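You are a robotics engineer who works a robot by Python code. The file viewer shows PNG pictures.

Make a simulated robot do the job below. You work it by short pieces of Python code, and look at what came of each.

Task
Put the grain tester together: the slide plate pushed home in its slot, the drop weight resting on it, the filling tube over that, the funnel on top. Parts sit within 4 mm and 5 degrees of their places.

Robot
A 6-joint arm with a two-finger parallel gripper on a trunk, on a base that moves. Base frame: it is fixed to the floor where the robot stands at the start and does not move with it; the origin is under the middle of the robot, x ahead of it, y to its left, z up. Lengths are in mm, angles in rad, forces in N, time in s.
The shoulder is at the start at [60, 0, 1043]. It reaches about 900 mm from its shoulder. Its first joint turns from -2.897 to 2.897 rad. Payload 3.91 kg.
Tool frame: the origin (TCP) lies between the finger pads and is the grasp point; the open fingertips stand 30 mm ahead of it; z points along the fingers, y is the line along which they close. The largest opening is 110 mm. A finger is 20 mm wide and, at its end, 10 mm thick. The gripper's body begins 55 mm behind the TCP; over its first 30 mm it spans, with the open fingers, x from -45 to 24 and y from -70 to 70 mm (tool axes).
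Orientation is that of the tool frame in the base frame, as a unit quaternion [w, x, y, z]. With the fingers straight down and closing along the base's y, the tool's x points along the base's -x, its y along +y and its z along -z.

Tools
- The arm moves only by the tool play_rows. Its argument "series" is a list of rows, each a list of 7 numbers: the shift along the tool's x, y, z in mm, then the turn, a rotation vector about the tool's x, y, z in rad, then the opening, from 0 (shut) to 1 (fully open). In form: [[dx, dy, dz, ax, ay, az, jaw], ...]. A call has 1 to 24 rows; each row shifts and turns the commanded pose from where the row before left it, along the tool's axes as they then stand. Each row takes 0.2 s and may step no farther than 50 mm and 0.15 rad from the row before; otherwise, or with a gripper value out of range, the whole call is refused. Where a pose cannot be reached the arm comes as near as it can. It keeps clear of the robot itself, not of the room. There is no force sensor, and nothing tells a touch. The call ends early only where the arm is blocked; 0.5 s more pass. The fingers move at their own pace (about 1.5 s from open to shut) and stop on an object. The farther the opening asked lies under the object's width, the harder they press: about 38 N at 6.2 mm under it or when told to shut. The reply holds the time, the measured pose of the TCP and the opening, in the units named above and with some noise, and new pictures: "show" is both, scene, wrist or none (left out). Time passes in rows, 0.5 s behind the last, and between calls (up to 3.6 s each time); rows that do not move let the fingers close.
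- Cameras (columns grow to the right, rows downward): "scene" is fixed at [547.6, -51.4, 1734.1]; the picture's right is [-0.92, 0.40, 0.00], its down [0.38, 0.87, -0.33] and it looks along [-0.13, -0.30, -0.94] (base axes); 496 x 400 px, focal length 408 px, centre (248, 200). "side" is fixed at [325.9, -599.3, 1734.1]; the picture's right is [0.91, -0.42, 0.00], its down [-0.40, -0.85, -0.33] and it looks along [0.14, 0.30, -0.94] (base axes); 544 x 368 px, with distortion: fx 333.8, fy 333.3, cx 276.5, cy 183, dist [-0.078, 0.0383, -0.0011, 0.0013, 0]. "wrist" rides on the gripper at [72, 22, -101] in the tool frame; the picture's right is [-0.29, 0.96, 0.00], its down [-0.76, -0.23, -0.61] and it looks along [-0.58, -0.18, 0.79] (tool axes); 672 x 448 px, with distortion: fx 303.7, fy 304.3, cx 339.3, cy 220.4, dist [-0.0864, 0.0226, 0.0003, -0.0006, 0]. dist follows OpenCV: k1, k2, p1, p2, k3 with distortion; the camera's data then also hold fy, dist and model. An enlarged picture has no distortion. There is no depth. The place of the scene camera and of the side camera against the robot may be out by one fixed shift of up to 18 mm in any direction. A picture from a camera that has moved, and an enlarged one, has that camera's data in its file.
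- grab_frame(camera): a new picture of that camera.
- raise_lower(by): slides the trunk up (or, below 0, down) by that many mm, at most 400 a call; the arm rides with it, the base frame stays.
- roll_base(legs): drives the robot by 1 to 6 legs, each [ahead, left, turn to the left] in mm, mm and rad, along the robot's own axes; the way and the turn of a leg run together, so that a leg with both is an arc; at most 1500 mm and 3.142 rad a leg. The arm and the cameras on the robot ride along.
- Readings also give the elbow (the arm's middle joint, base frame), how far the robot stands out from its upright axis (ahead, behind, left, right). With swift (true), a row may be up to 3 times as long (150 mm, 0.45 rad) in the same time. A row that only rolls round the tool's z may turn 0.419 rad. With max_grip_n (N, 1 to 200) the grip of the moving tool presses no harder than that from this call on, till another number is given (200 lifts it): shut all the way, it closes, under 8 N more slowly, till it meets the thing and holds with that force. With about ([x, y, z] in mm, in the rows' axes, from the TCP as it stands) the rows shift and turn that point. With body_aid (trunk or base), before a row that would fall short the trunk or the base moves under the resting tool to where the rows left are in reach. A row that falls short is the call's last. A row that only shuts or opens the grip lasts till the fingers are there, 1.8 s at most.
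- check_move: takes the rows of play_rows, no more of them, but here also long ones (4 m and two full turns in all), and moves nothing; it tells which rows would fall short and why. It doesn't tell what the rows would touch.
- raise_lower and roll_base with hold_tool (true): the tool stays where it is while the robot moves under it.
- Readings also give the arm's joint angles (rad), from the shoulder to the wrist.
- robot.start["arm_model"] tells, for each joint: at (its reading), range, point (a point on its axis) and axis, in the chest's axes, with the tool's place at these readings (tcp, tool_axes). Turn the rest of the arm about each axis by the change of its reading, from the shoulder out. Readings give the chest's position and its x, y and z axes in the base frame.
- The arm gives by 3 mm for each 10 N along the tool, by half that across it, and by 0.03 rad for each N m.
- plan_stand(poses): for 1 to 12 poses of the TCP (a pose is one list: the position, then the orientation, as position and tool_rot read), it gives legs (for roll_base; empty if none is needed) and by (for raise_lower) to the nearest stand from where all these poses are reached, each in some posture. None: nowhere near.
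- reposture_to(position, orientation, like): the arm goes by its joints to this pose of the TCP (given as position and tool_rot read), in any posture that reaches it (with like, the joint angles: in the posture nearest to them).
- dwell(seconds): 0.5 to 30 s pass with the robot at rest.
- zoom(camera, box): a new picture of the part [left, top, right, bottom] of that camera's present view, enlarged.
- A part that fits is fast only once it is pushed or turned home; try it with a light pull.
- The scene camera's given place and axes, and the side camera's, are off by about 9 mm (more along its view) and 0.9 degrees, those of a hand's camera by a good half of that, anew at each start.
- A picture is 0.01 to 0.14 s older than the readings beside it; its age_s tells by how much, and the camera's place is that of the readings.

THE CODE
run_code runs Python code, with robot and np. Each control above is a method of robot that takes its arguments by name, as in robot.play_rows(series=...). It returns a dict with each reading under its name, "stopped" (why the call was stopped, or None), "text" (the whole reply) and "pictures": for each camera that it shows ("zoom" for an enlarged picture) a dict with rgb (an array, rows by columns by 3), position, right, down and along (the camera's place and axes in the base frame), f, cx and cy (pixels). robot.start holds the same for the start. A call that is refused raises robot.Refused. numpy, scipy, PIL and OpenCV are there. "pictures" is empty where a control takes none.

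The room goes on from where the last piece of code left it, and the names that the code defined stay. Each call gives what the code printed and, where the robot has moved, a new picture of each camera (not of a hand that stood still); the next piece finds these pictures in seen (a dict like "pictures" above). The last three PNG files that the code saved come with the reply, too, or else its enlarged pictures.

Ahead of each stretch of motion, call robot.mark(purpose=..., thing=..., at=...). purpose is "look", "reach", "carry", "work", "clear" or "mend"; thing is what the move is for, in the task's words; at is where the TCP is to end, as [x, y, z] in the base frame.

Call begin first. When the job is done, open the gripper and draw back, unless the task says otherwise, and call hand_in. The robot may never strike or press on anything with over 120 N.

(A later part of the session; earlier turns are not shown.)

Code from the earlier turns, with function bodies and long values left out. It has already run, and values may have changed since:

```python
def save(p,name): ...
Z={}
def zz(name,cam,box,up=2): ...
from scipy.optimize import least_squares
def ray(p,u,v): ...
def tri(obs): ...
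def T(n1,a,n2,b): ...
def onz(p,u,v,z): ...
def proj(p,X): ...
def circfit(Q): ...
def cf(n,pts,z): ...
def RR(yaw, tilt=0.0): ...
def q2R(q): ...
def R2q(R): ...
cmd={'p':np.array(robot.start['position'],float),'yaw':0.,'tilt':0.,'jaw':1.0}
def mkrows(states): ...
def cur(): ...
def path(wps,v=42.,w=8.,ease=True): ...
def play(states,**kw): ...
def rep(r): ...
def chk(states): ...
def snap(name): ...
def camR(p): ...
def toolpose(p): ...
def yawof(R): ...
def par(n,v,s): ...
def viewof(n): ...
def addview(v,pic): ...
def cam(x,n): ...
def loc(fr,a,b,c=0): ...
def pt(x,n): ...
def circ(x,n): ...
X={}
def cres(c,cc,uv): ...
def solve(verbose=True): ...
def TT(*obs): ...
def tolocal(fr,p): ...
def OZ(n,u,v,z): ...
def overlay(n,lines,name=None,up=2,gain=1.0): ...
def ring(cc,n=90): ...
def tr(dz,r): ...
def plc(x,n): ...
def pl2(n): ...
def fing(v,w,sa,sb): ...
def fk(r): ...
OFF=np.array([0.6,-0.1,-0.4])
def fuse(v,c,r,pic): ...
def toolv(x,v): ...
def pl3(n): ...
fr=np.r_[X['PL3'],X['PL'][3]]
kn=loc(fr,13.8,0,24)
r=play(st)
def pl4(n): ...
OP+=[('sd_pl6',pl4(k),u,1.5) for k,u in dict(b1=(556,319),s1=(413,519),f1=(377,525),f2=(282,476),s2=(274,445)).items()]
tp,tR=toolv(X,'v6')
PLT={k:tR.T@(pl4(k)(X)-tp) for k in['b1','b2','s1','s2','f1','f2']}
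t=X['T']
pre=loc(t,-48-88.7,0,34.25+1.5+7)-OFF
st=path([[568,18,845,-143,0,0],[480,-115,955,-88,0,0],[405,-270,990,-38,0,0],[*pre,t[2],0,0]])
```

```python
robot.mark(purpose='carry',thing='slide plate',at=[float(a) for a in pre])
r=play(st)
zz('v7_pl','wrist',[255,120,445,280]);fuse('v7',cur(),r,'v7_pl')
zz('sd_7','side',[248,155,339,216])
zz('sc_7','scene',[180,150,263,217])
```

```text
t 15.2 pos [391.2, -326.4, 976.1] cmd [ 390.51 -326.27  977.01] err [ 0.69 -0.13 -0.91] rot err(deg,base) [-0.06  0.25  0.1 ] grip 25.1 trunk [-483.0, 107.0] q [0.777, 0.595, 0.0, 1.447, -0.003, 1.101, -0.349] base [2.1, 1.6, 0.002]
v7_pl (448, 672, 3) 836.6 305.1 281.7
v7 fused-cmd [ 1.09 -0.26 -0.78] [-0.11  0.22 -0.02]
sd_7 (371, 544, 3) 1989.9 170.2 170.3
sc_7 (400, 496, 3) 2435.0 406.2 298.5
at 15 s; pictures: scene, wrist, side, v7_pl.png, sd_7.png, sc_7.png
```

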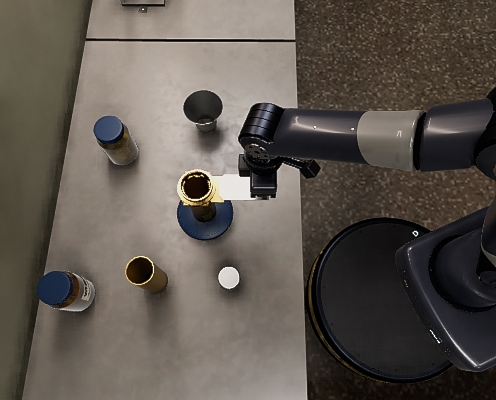

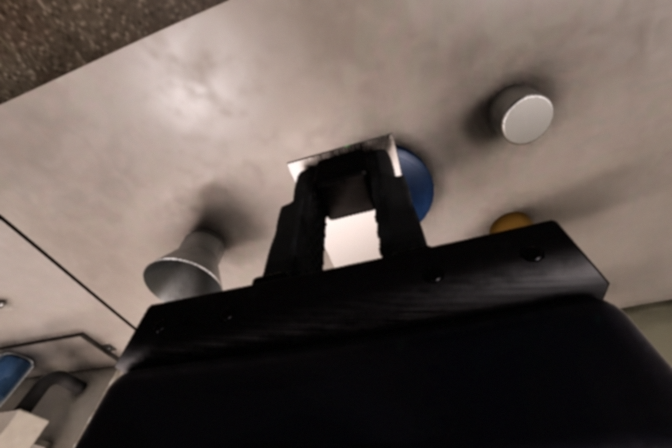

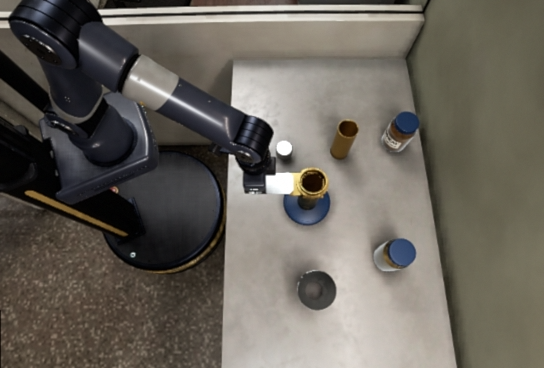

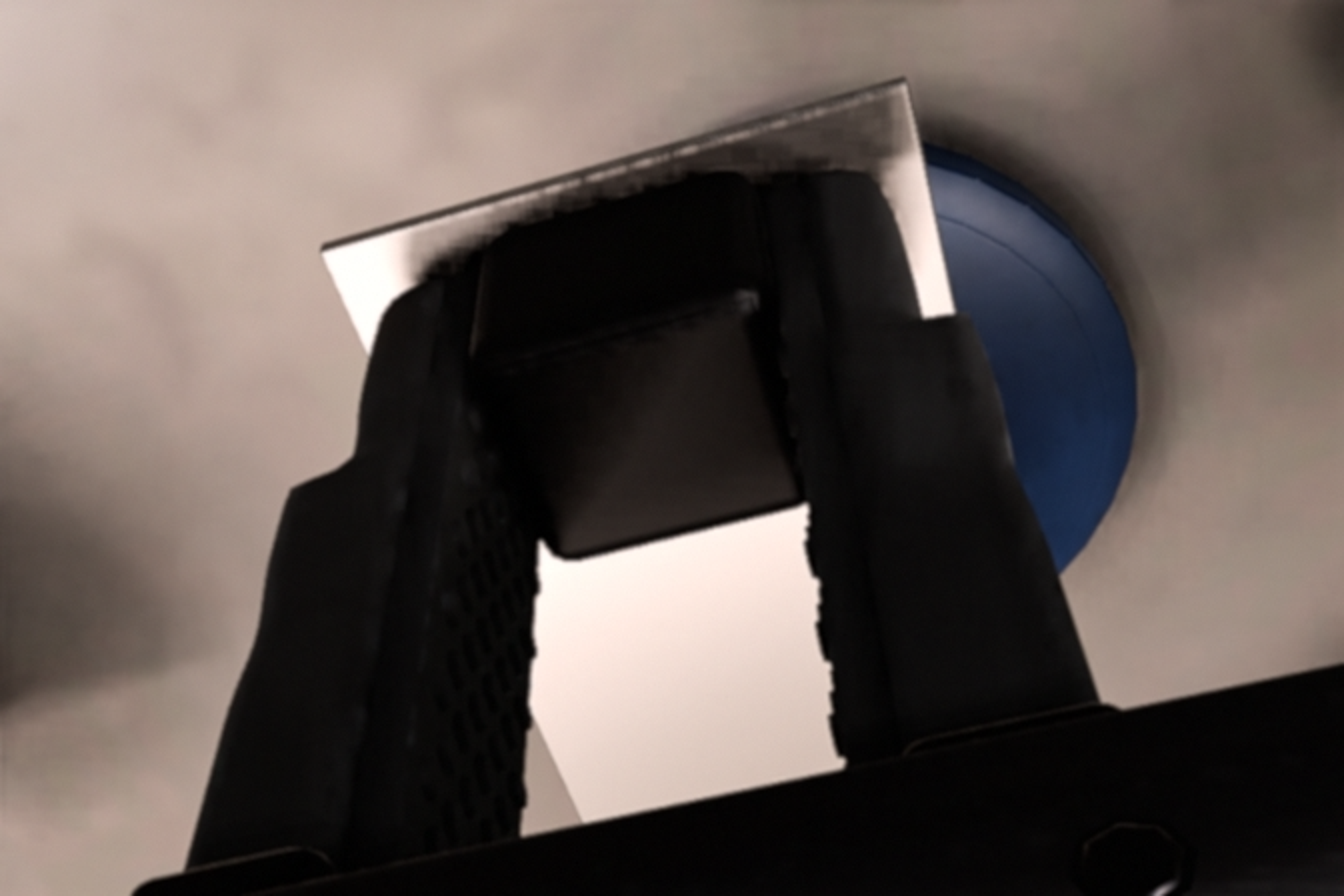

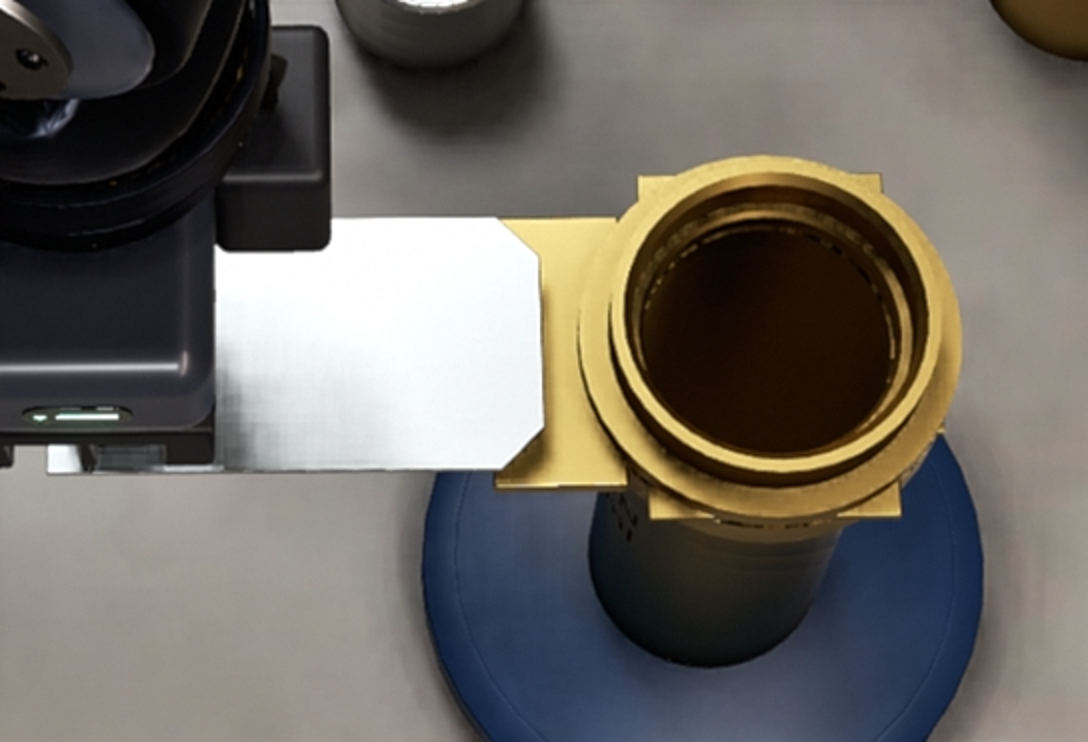

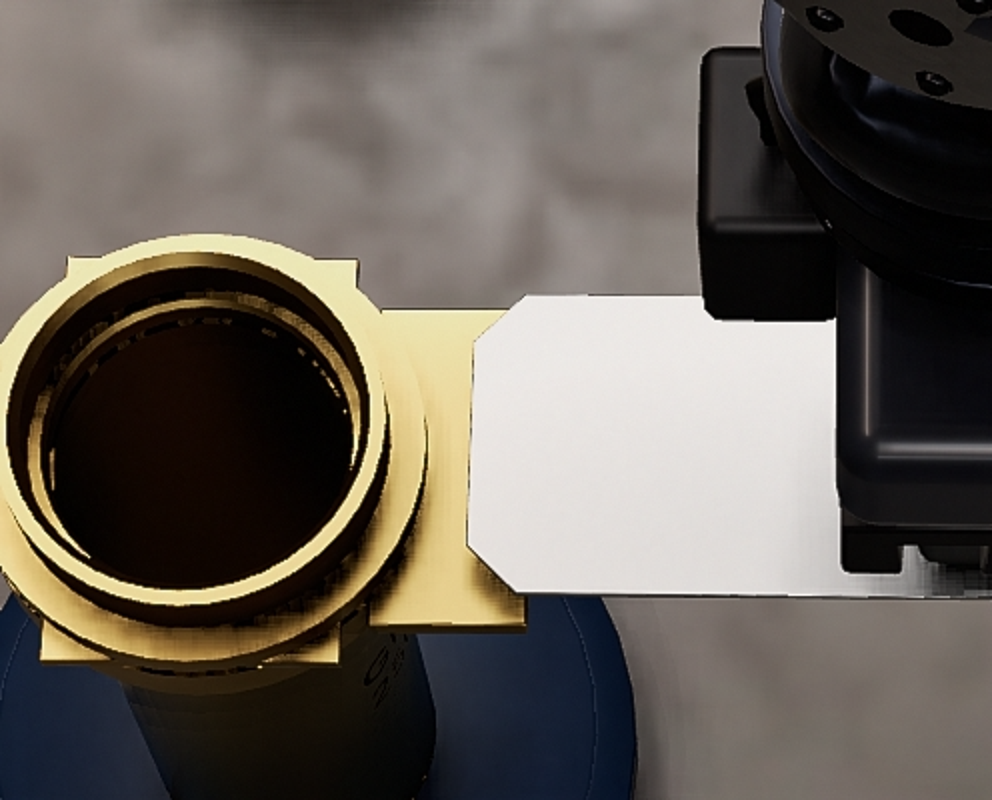

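```python
t=X['T']
obs={'s1':((515,592),(495,217)),'f1':((468,544),(539,256)),'f2':((473,342),(543,427)),'s2':((527,295),(500,469))}
tp,tR=toolv(X,'v7')
for k,(a,b) in obs.items():
    p,e=TT(('sc_7',a),('sd_7',b));print(k,tolocal(t,p),e,'model',tolocal(t,tp+tR@PLT[k]))
for k,a,b in [('ledge2',(526,625),None),('ledge1',None,(495,486))]:
    n='sc_7' if a else 'sd_7';print(k,proj(cam(X,n),pt(X,k))*2,a or b)
for k in['b1','b2']: print(k,'model',tolocal(t,tp+tR@PLT[k]),proj(cam(X,'sd_7'),tp+tR@PLT[k])*2)
# end stop
p,e=TT(('sc_top',(229,497)),('v2_top2',(1217,433)));print('stop',tolocal(t,p),e)
print('stop2',tolocal(t,OZ('sd_top',704,430,t[3]+2.8)))
zz('v7_w','wrist',[470,70,582,160]);zz('v7_f','wrist',[125,215,255,315])
zz('v7_edge','wrist',[280,125,400,185])
```

```text
s1 [-56.44  26.81   8.73] [0.2, 0.2] model [-56.78  27.72   7.52]
f1 [-47.7   17.99   8.5 ] [0.1, 0.1] model [-48.01  18.88   7.55]
f2 [-47.61 -19.79   8.59] [0.3, 0.3] model [-48.05 -19.14   7.81]
s2 [-56.78 -28.8    8.66] [0.2, 0.2] model [-56.84 -27.97   7.9 ]
ledge2 [[526.4 624.2]] (526, 625)
ledge1 [[495.1  485.56]] (495, 486)
b1 model [-150.53   27.82    7.83] [[ 49.57 219.33]]
b2 model [-150.58  -27.87    8.2 ] [[ 45.62 470.7 ]]
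stop [36.58 18.29  0.57] [0.1, 0.1]
stop2 [ 35.91 -19.64   2.8 ]
v7_w (448, 672, 3) 1371.0 -552.0 725.6
v7_f (448, 672, 3) 1301.8 998.7 24.1
v7_edge (448, 672, 3) 1679.8 331.7 588.3
at 15 s; pictures: v7_w.png, v7_f.png, v7_edge.png
```

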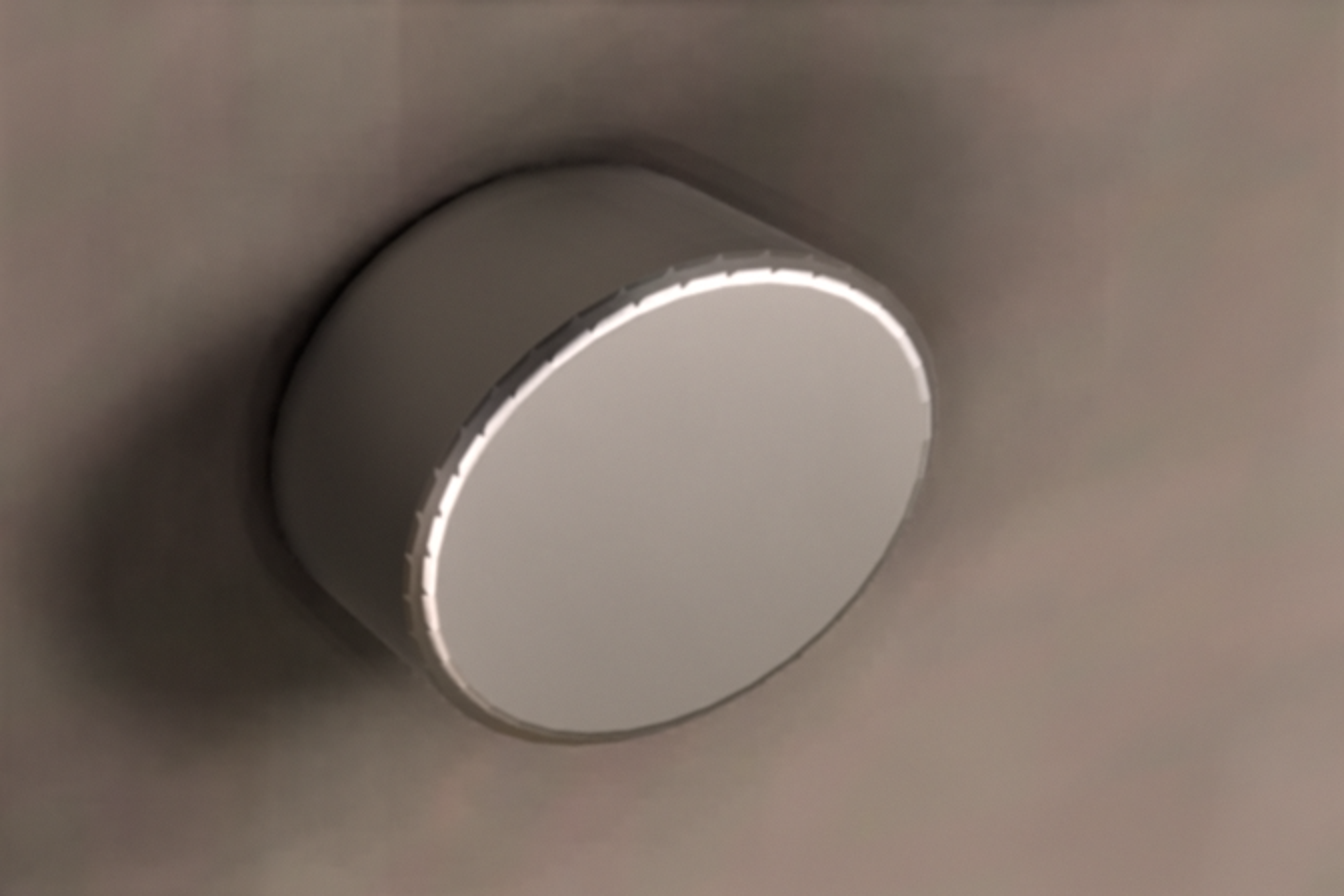

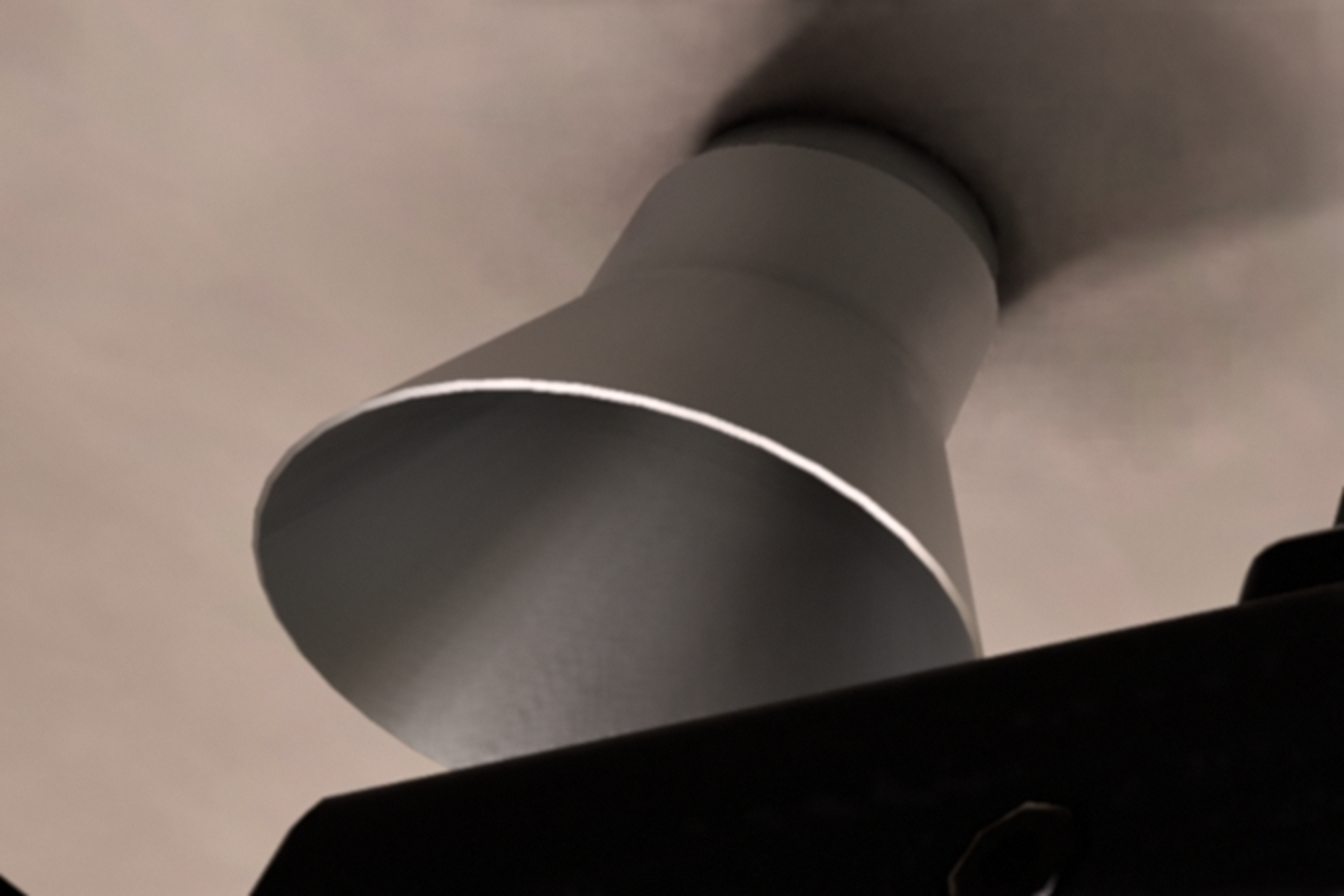

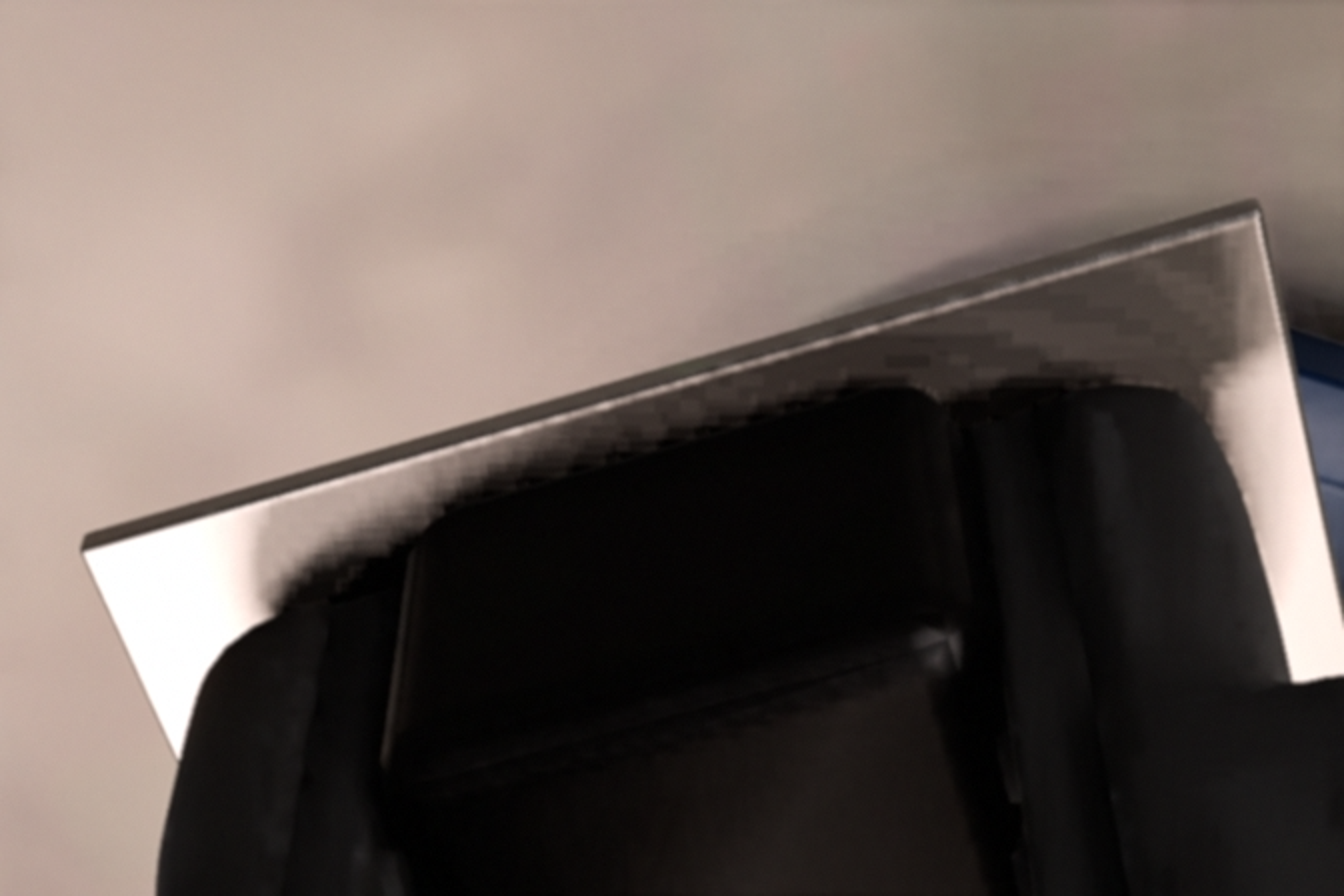

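```python
t=X['T'];h=np.radians(t[2]);EA=np.array([np.cos(h),np.sin(h),0]);EB=np.array([-np.sin(h),np.cos(h),0]);EZ=np.array([0,0,1.])
base7=cmd['p'].copy()   # nose at a=-47.7, b=-0.9, underside 6.9 above the ledge
def slide(a,dz,db=0.8,tilt=0.): return np.r_[base7+EA*(a+47.7)+EB*db+EZ*(dz-6.9),t[2],tilt,0]
st=[slide(-47,3.5,.5),slide(-46,0.8),slide(-44.5,-0.4),slide(-41.5,-0.4),slide(-38,-0.4),slide(-35,-0.4)]
robot.mark(purpose='work',thing='slide plate',at=[float(a) for a in slide(31,-.4)[:3]])
r=play(st)
zz('v8_pl','wrist',[255,120,445,280]);fuse('v8',cur(),r,'v8_pl')
zz('sd_8','side',[248,155,339,216])
zz('sc_8','scene',[180,150,263,217])
```

```text
t 16.7 pos [402.9, -331.4, 970.1] cmd [ 402.41 -330.78  969.71] err [ 0.49 -0.62  0.39] rot err(deg,base) [ 0.02  0.11 -0.26] grip 25.1 trunk [-483.0, 107.0] q [0.768, 0.63, 0.0, 1.412, 0.0, 1.101, -0.34] base [2.1, 1.6, 0.002]
v8_pl (448, 672, 3) 836.6 305.1 281.7
v8 fused-cmd [ 0.59 -0.12  0.03] [ 0.05  0.09 -0.17]
sd_8 (371, 544, 3) 1989.9 170.2 170.3
sc_8 (400, 496, 3) 2435.0 406.2 298.5
at 17 s; pictures: scene, wrist, side, v8_pl.png, sd_8.png, sc_8.png
```

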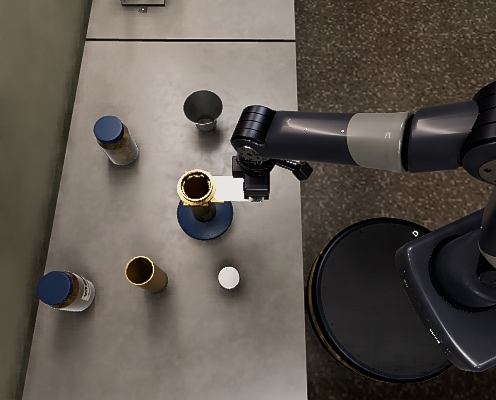

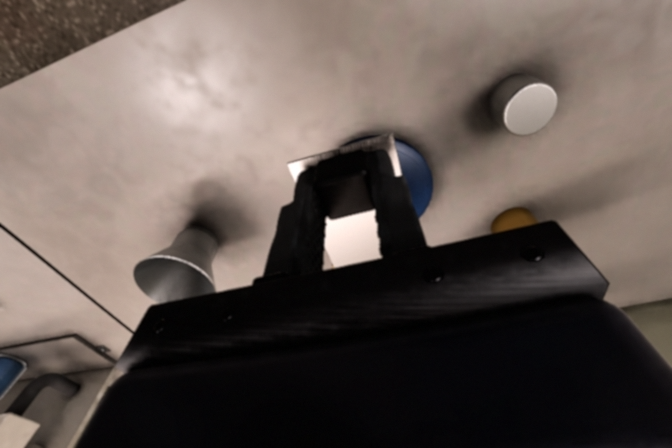

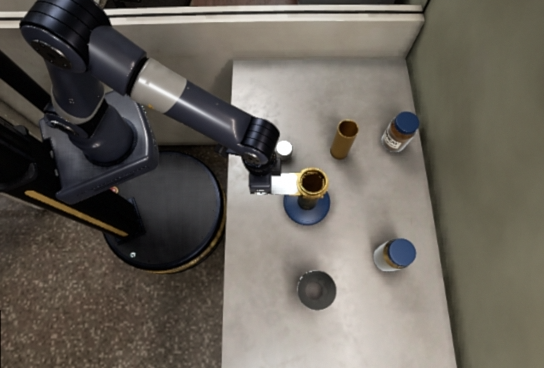

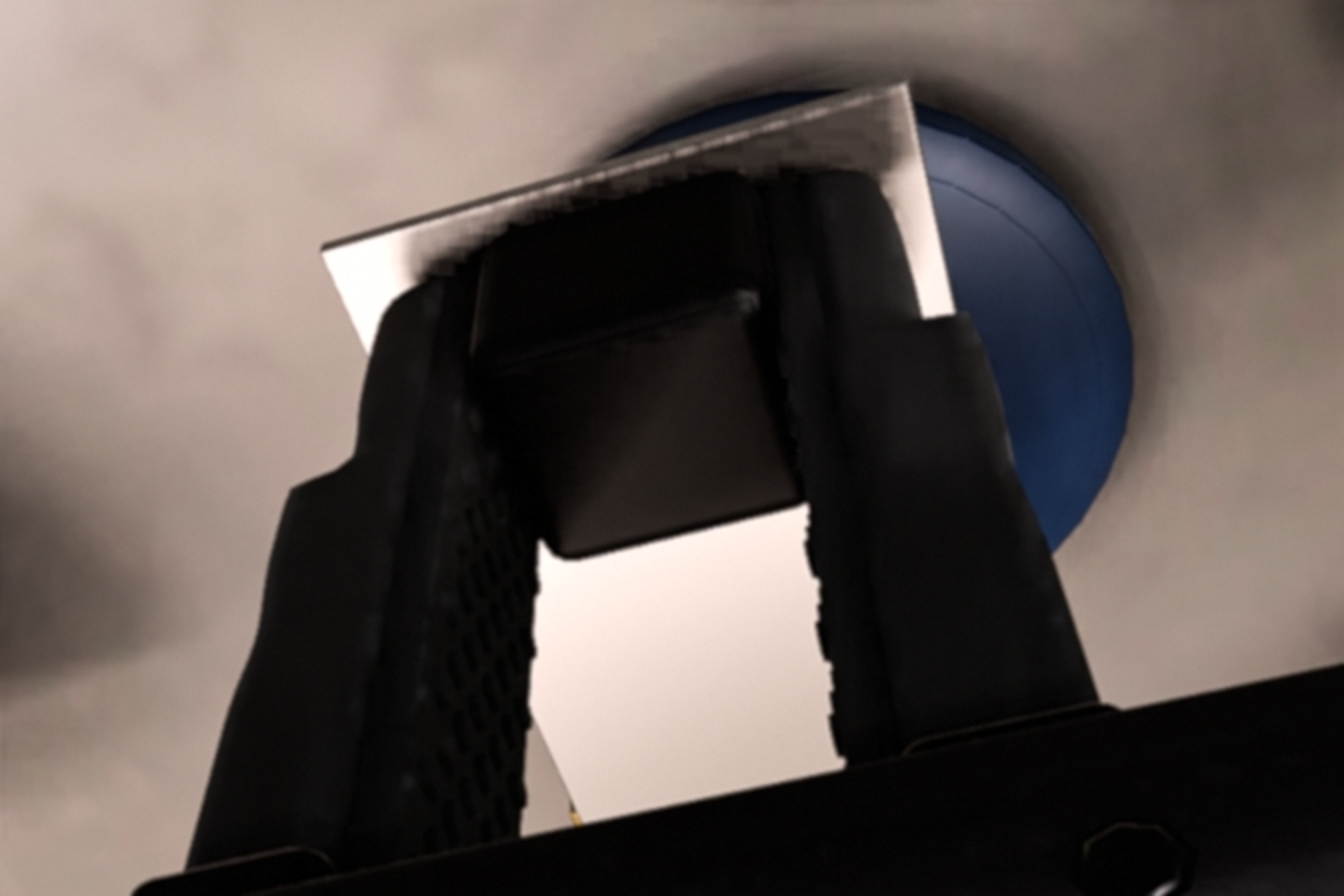

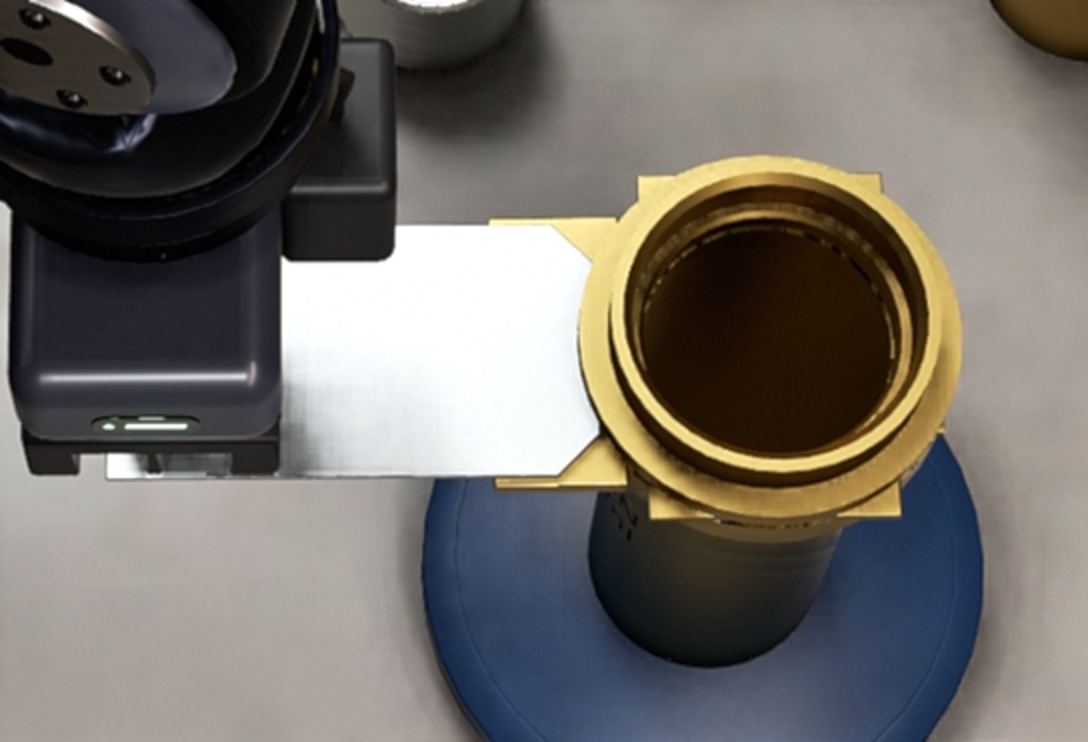

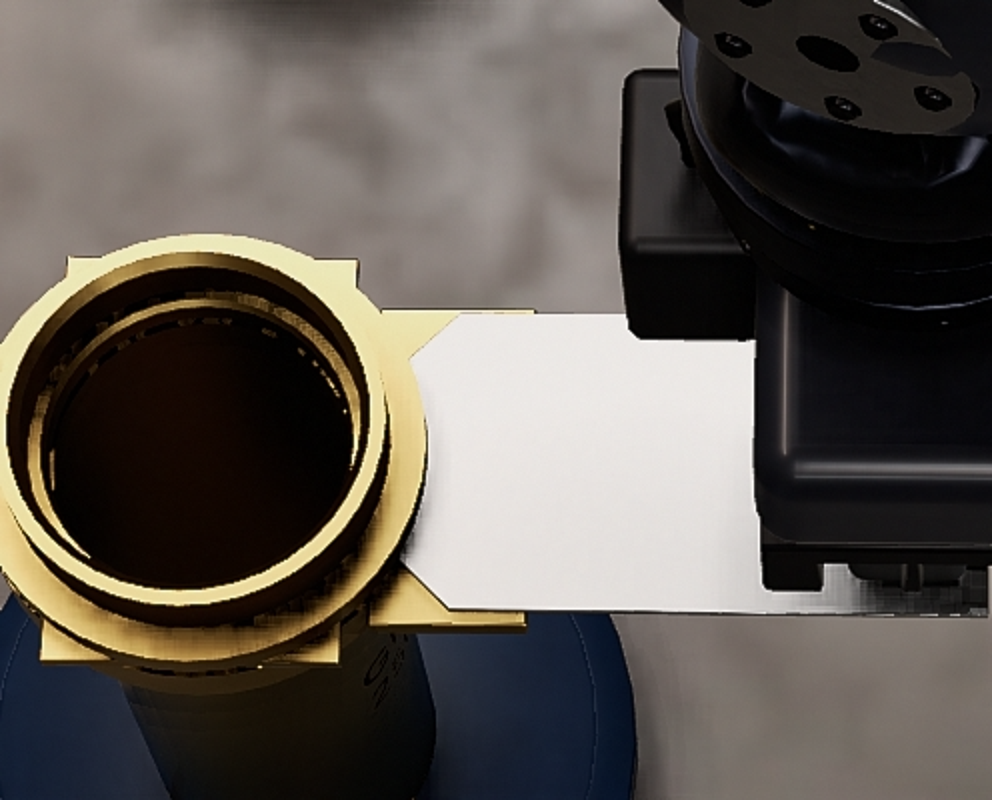

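```python
for k,(a,b) in {'s1':((449,609),(553,225)),'s2':((461,314),(560,474))}.items():
    p,e=TT(('sc_8',a),('sd_8',b));print(k,tolocal(t,p),e)
def vedge(n,u,v0,v1,w=3):
    g=Z[n]['rgb'].astype(float)[:,:,2];col=g[:,int(u/2)-w:int(u/2)+w+1].mean(1);a,b=int(v0/2),int(v1/2)
    d=np.abs(np.diff(col[a:b+1]));i=d.argmax();lo,hi=max(0,i-1),min(len(d),i+2)
    return 2*(a+1+(d[lo:hi]*np.arange(lo,hi)).sum()/d[lo:hi].sum())
def lineyz(side,pts):
    # pts: (picture,u,v) on one long top edge; fit b=b0+kb*a, z=z0+kz*a
    def f(q):
        o=[]
        for n,u,v in pts:
            c=cam(X,n);A=proj(c,[loc(t,a,q[0]+q[1]*(a+60),q[2]+q[3]*(a+60)) for a in(-140,0)])*2
            o.append(v-np.interp(u,*(A[np.argsort(A[:,0])].T)))
        return np.r_[o,q[3]/0.01]
    s=least_squares(f,[side*27.8,0,1.6,0]);return s.x*[1,57.3,1,57.3],s.fun.round(1)
p1=[('sc_8',u,vedge('sc_8',u,600,620)) for u in(470,560,650,720)]+[('sd_8',u,vedge('sd_8',u,218,234)) for u in(410,450,520,540)]
p2=[('sc_8',u,vedge('sc_8',u,304,322)) for u in(480,510,560,600)]+[('sd_8',u,vedge('sd_8',u,466,484)) for u in(340,400,460,540)]
print(lineyz(1,p1),lineyz(-1,p2))
print('rear',tolocal(t,OZ('sc_8',988,614,t[3]+1.6)),tolocal(t,OZ('sd_8',106,477,t[3]+1.6)))
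```

```text
s1 [-44.2   27.57   1.65] [0.1, 0.1]
s2 [-44.37 -27.91   1.86] [0.1, 0.1]
(array([27.92,  0.5 ,  2.56,  0.94]), array([-0.9, -0.1,  0. ,  1. ,  0.8,  1.8, -1.6, -1. ,  1.6])) (array([-28.23,  -1.1 ,   2.32,   0.39]), array([-0.3, -1.3,  1.3,  0.3,  0.3,  0.2,  0.1, -0.6,  0.7]))
rear [-138.06   27.58    1.6 ] [-138.54  -27.3     1.6 ]
at 17 s; pictures: none, as the robot has not moved
```

```python
st=[slide(a,-0.45,0.9,tl) for a,tl in [(-29,.05),(-20,.12),(-9,.2),(2,.25),(11,.25),(17,.25),(22,.25)]]
r=play(st)
zz('v9_pl','wrist',[255,120,445,280]);fuse('v9',cur(),r,'v9_pl')
zz('sd_9','side',[260,155,351,216])
zz('sc_9','scene',[170,150,253,217])
```

```text
t 18.5 pos [454.4, -354.0, 968.8] cmd [ 454.39 -354.18  969.66] err [ 0.01  0.18 -0.86] rot err(deg,base) [ 0.22  0.2  -0.04] grip 25.1 trunk [-483.0, 107.0] q [0.731, 0.759, 0.0, 1.19, 0.002, 1.19, -0.305] base [2.1, 1.6, 0.002]
v9_pl (448, 672, 3) 836.6 305.1 281.7
v9 fused-cmd [ 1.08 -0.17 -0.43] [ 0.14  0.15 -0.05]
sd_9 (371, 544, 3) 1989.9 98.2 170.3
sc_9 (400, 496, 3) 2435.0 465.9 298.5
at 19 s; pictures: scene, wrist, side, v9_pl.png, sd_9.png, sc_9.png
```

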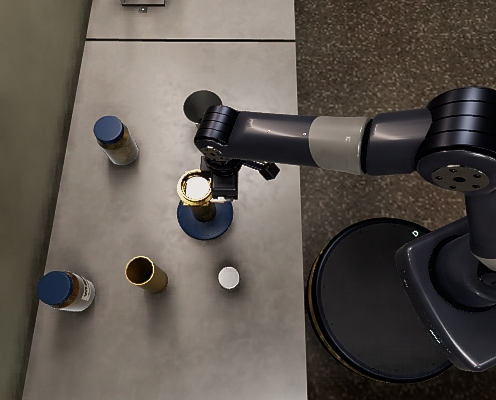

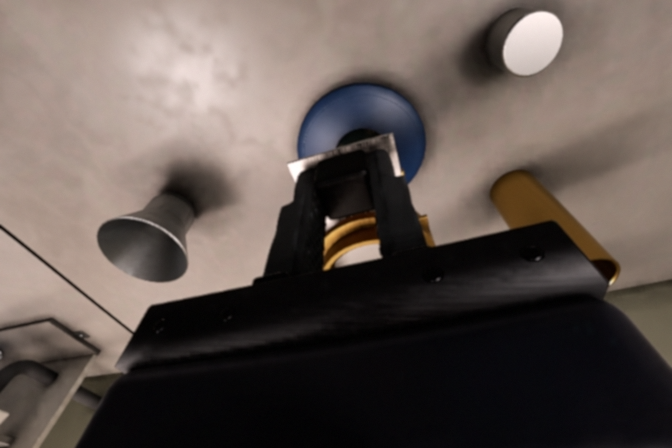

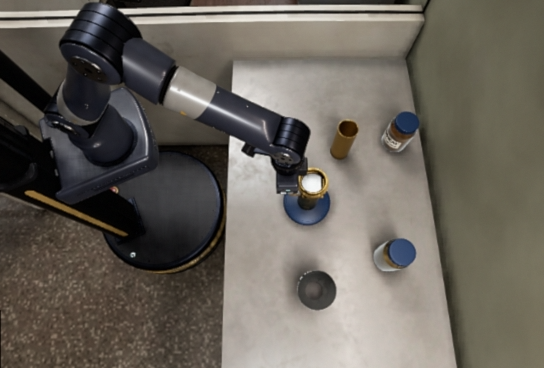

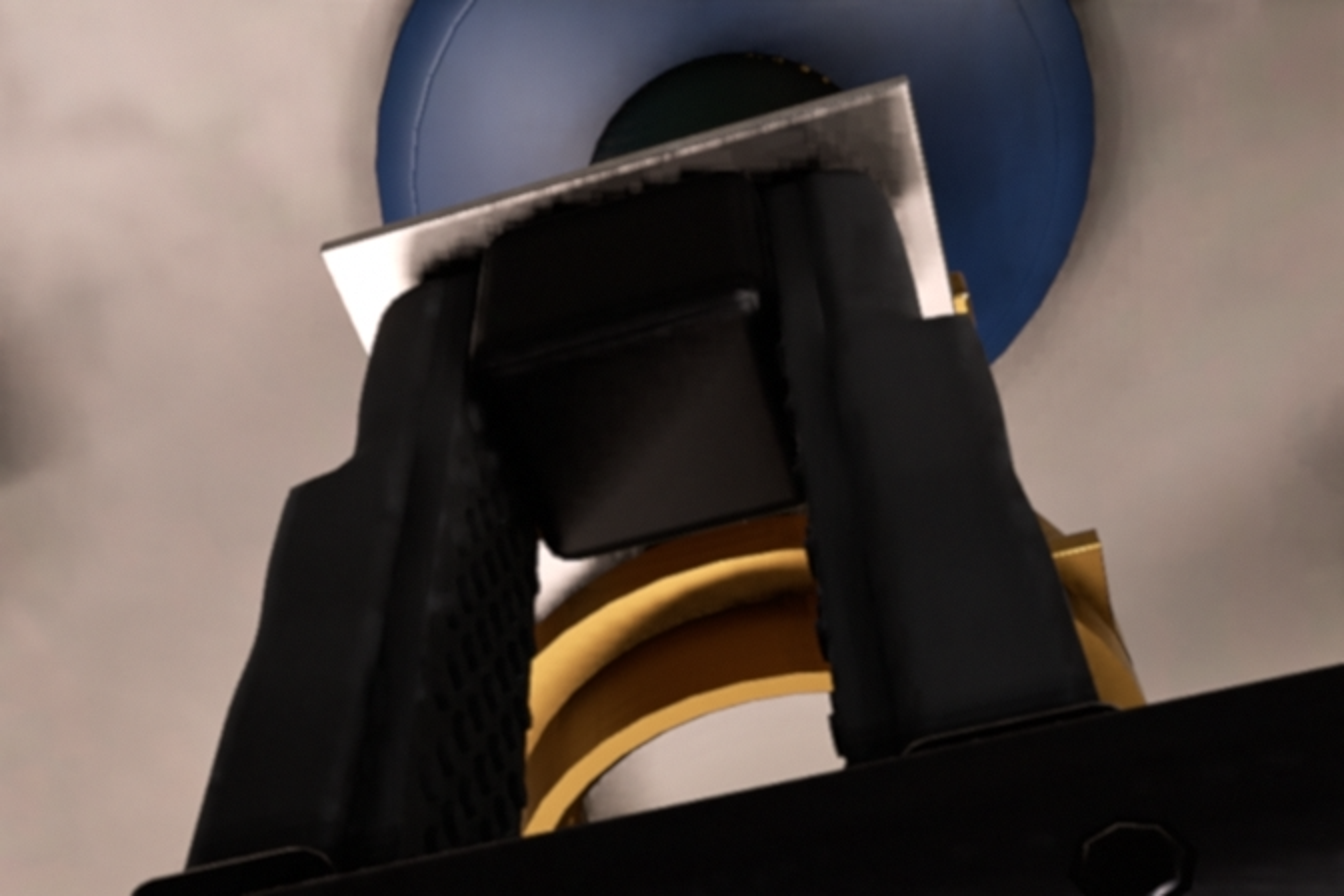

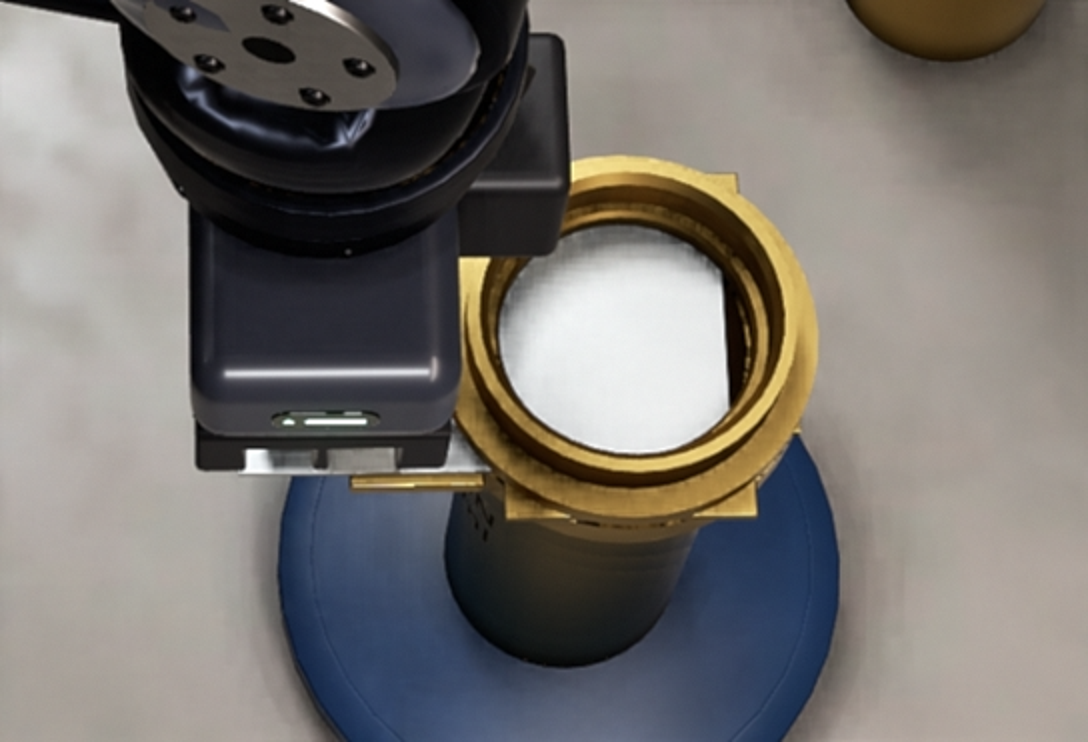

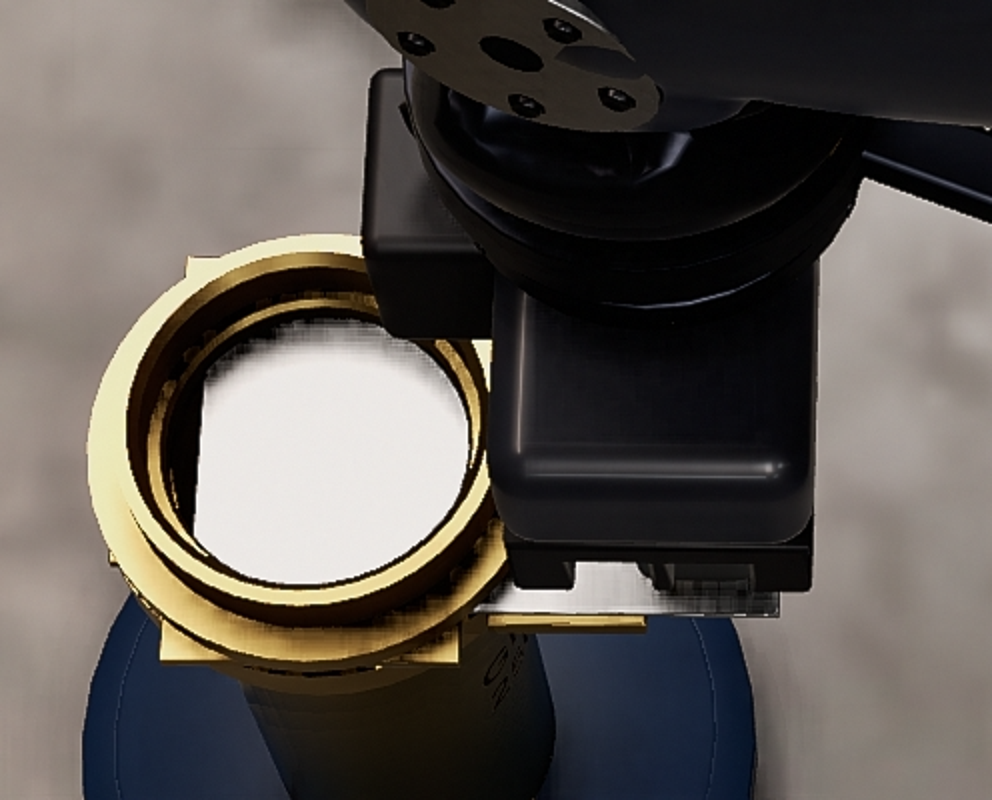

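```python
print('nose',tolocal(t,OZ('sc_9',198,460,t[3]+1.6)),tolocal(t,OZ('sd_9',725,340,t[3]+1.6)),'rear',tolocal(t,OZ('sc_9',779,614,t[3]+1.6)))
print('ledge2',proj(cam(X,'sc_9'),pt(X,'ledge2'))*2,'c4',proj(cam(X,'sc_9'),pt(X,'c4'))*2)
zz('v9_f','wrist',[85,175,215,295])
st=[slide(a,-0.45,0.9,.25) for a in (26,29,31,32.5)]
r=play(st)
zz('v10_pl','wrist',[255,120,445,280]);fuse('v10',cur(),r,'v10_pl')
zz('sc_10','scene',[170,150,253,217])
```

```text
nose [21.91  0.4   1.6 ] [21.49  0.87  1.6 ] rear [-80.96  28.12   1.6 ]
ledge2 [[645.8 624.2]] c4 [[160.55 659.54]]
v9_f (448, 672, 3) 1073.2 1034.3 169.6
t 19.6 pos [465.1, -358.9, 969.8] cmd [ 463.95 -358.5   969.66] err [ 1.15 -0.4   0.14] rot err(deg,base) [ 0.13  0.34 -0.04] grip 25.1 trunk [-483.0, 107.0] q [0.726, 0.785, 0.0, 1.145, 0.0, 1.211, -0.3] base [2.1, 1.6, 0.002]
v10_pl (448, 672, 3) 836.6 305.1 281.7
v10 fused-cmd [ 0.93 -0.39 -0.34] [ 0.12  0.28 -0.07]
sc_10 (400, 496, 3) 2435.0 465.9 298.5
at 20 s; pictures: scene, wrist, side, v9_f.png, v10_pl.png, sc_10.png
```

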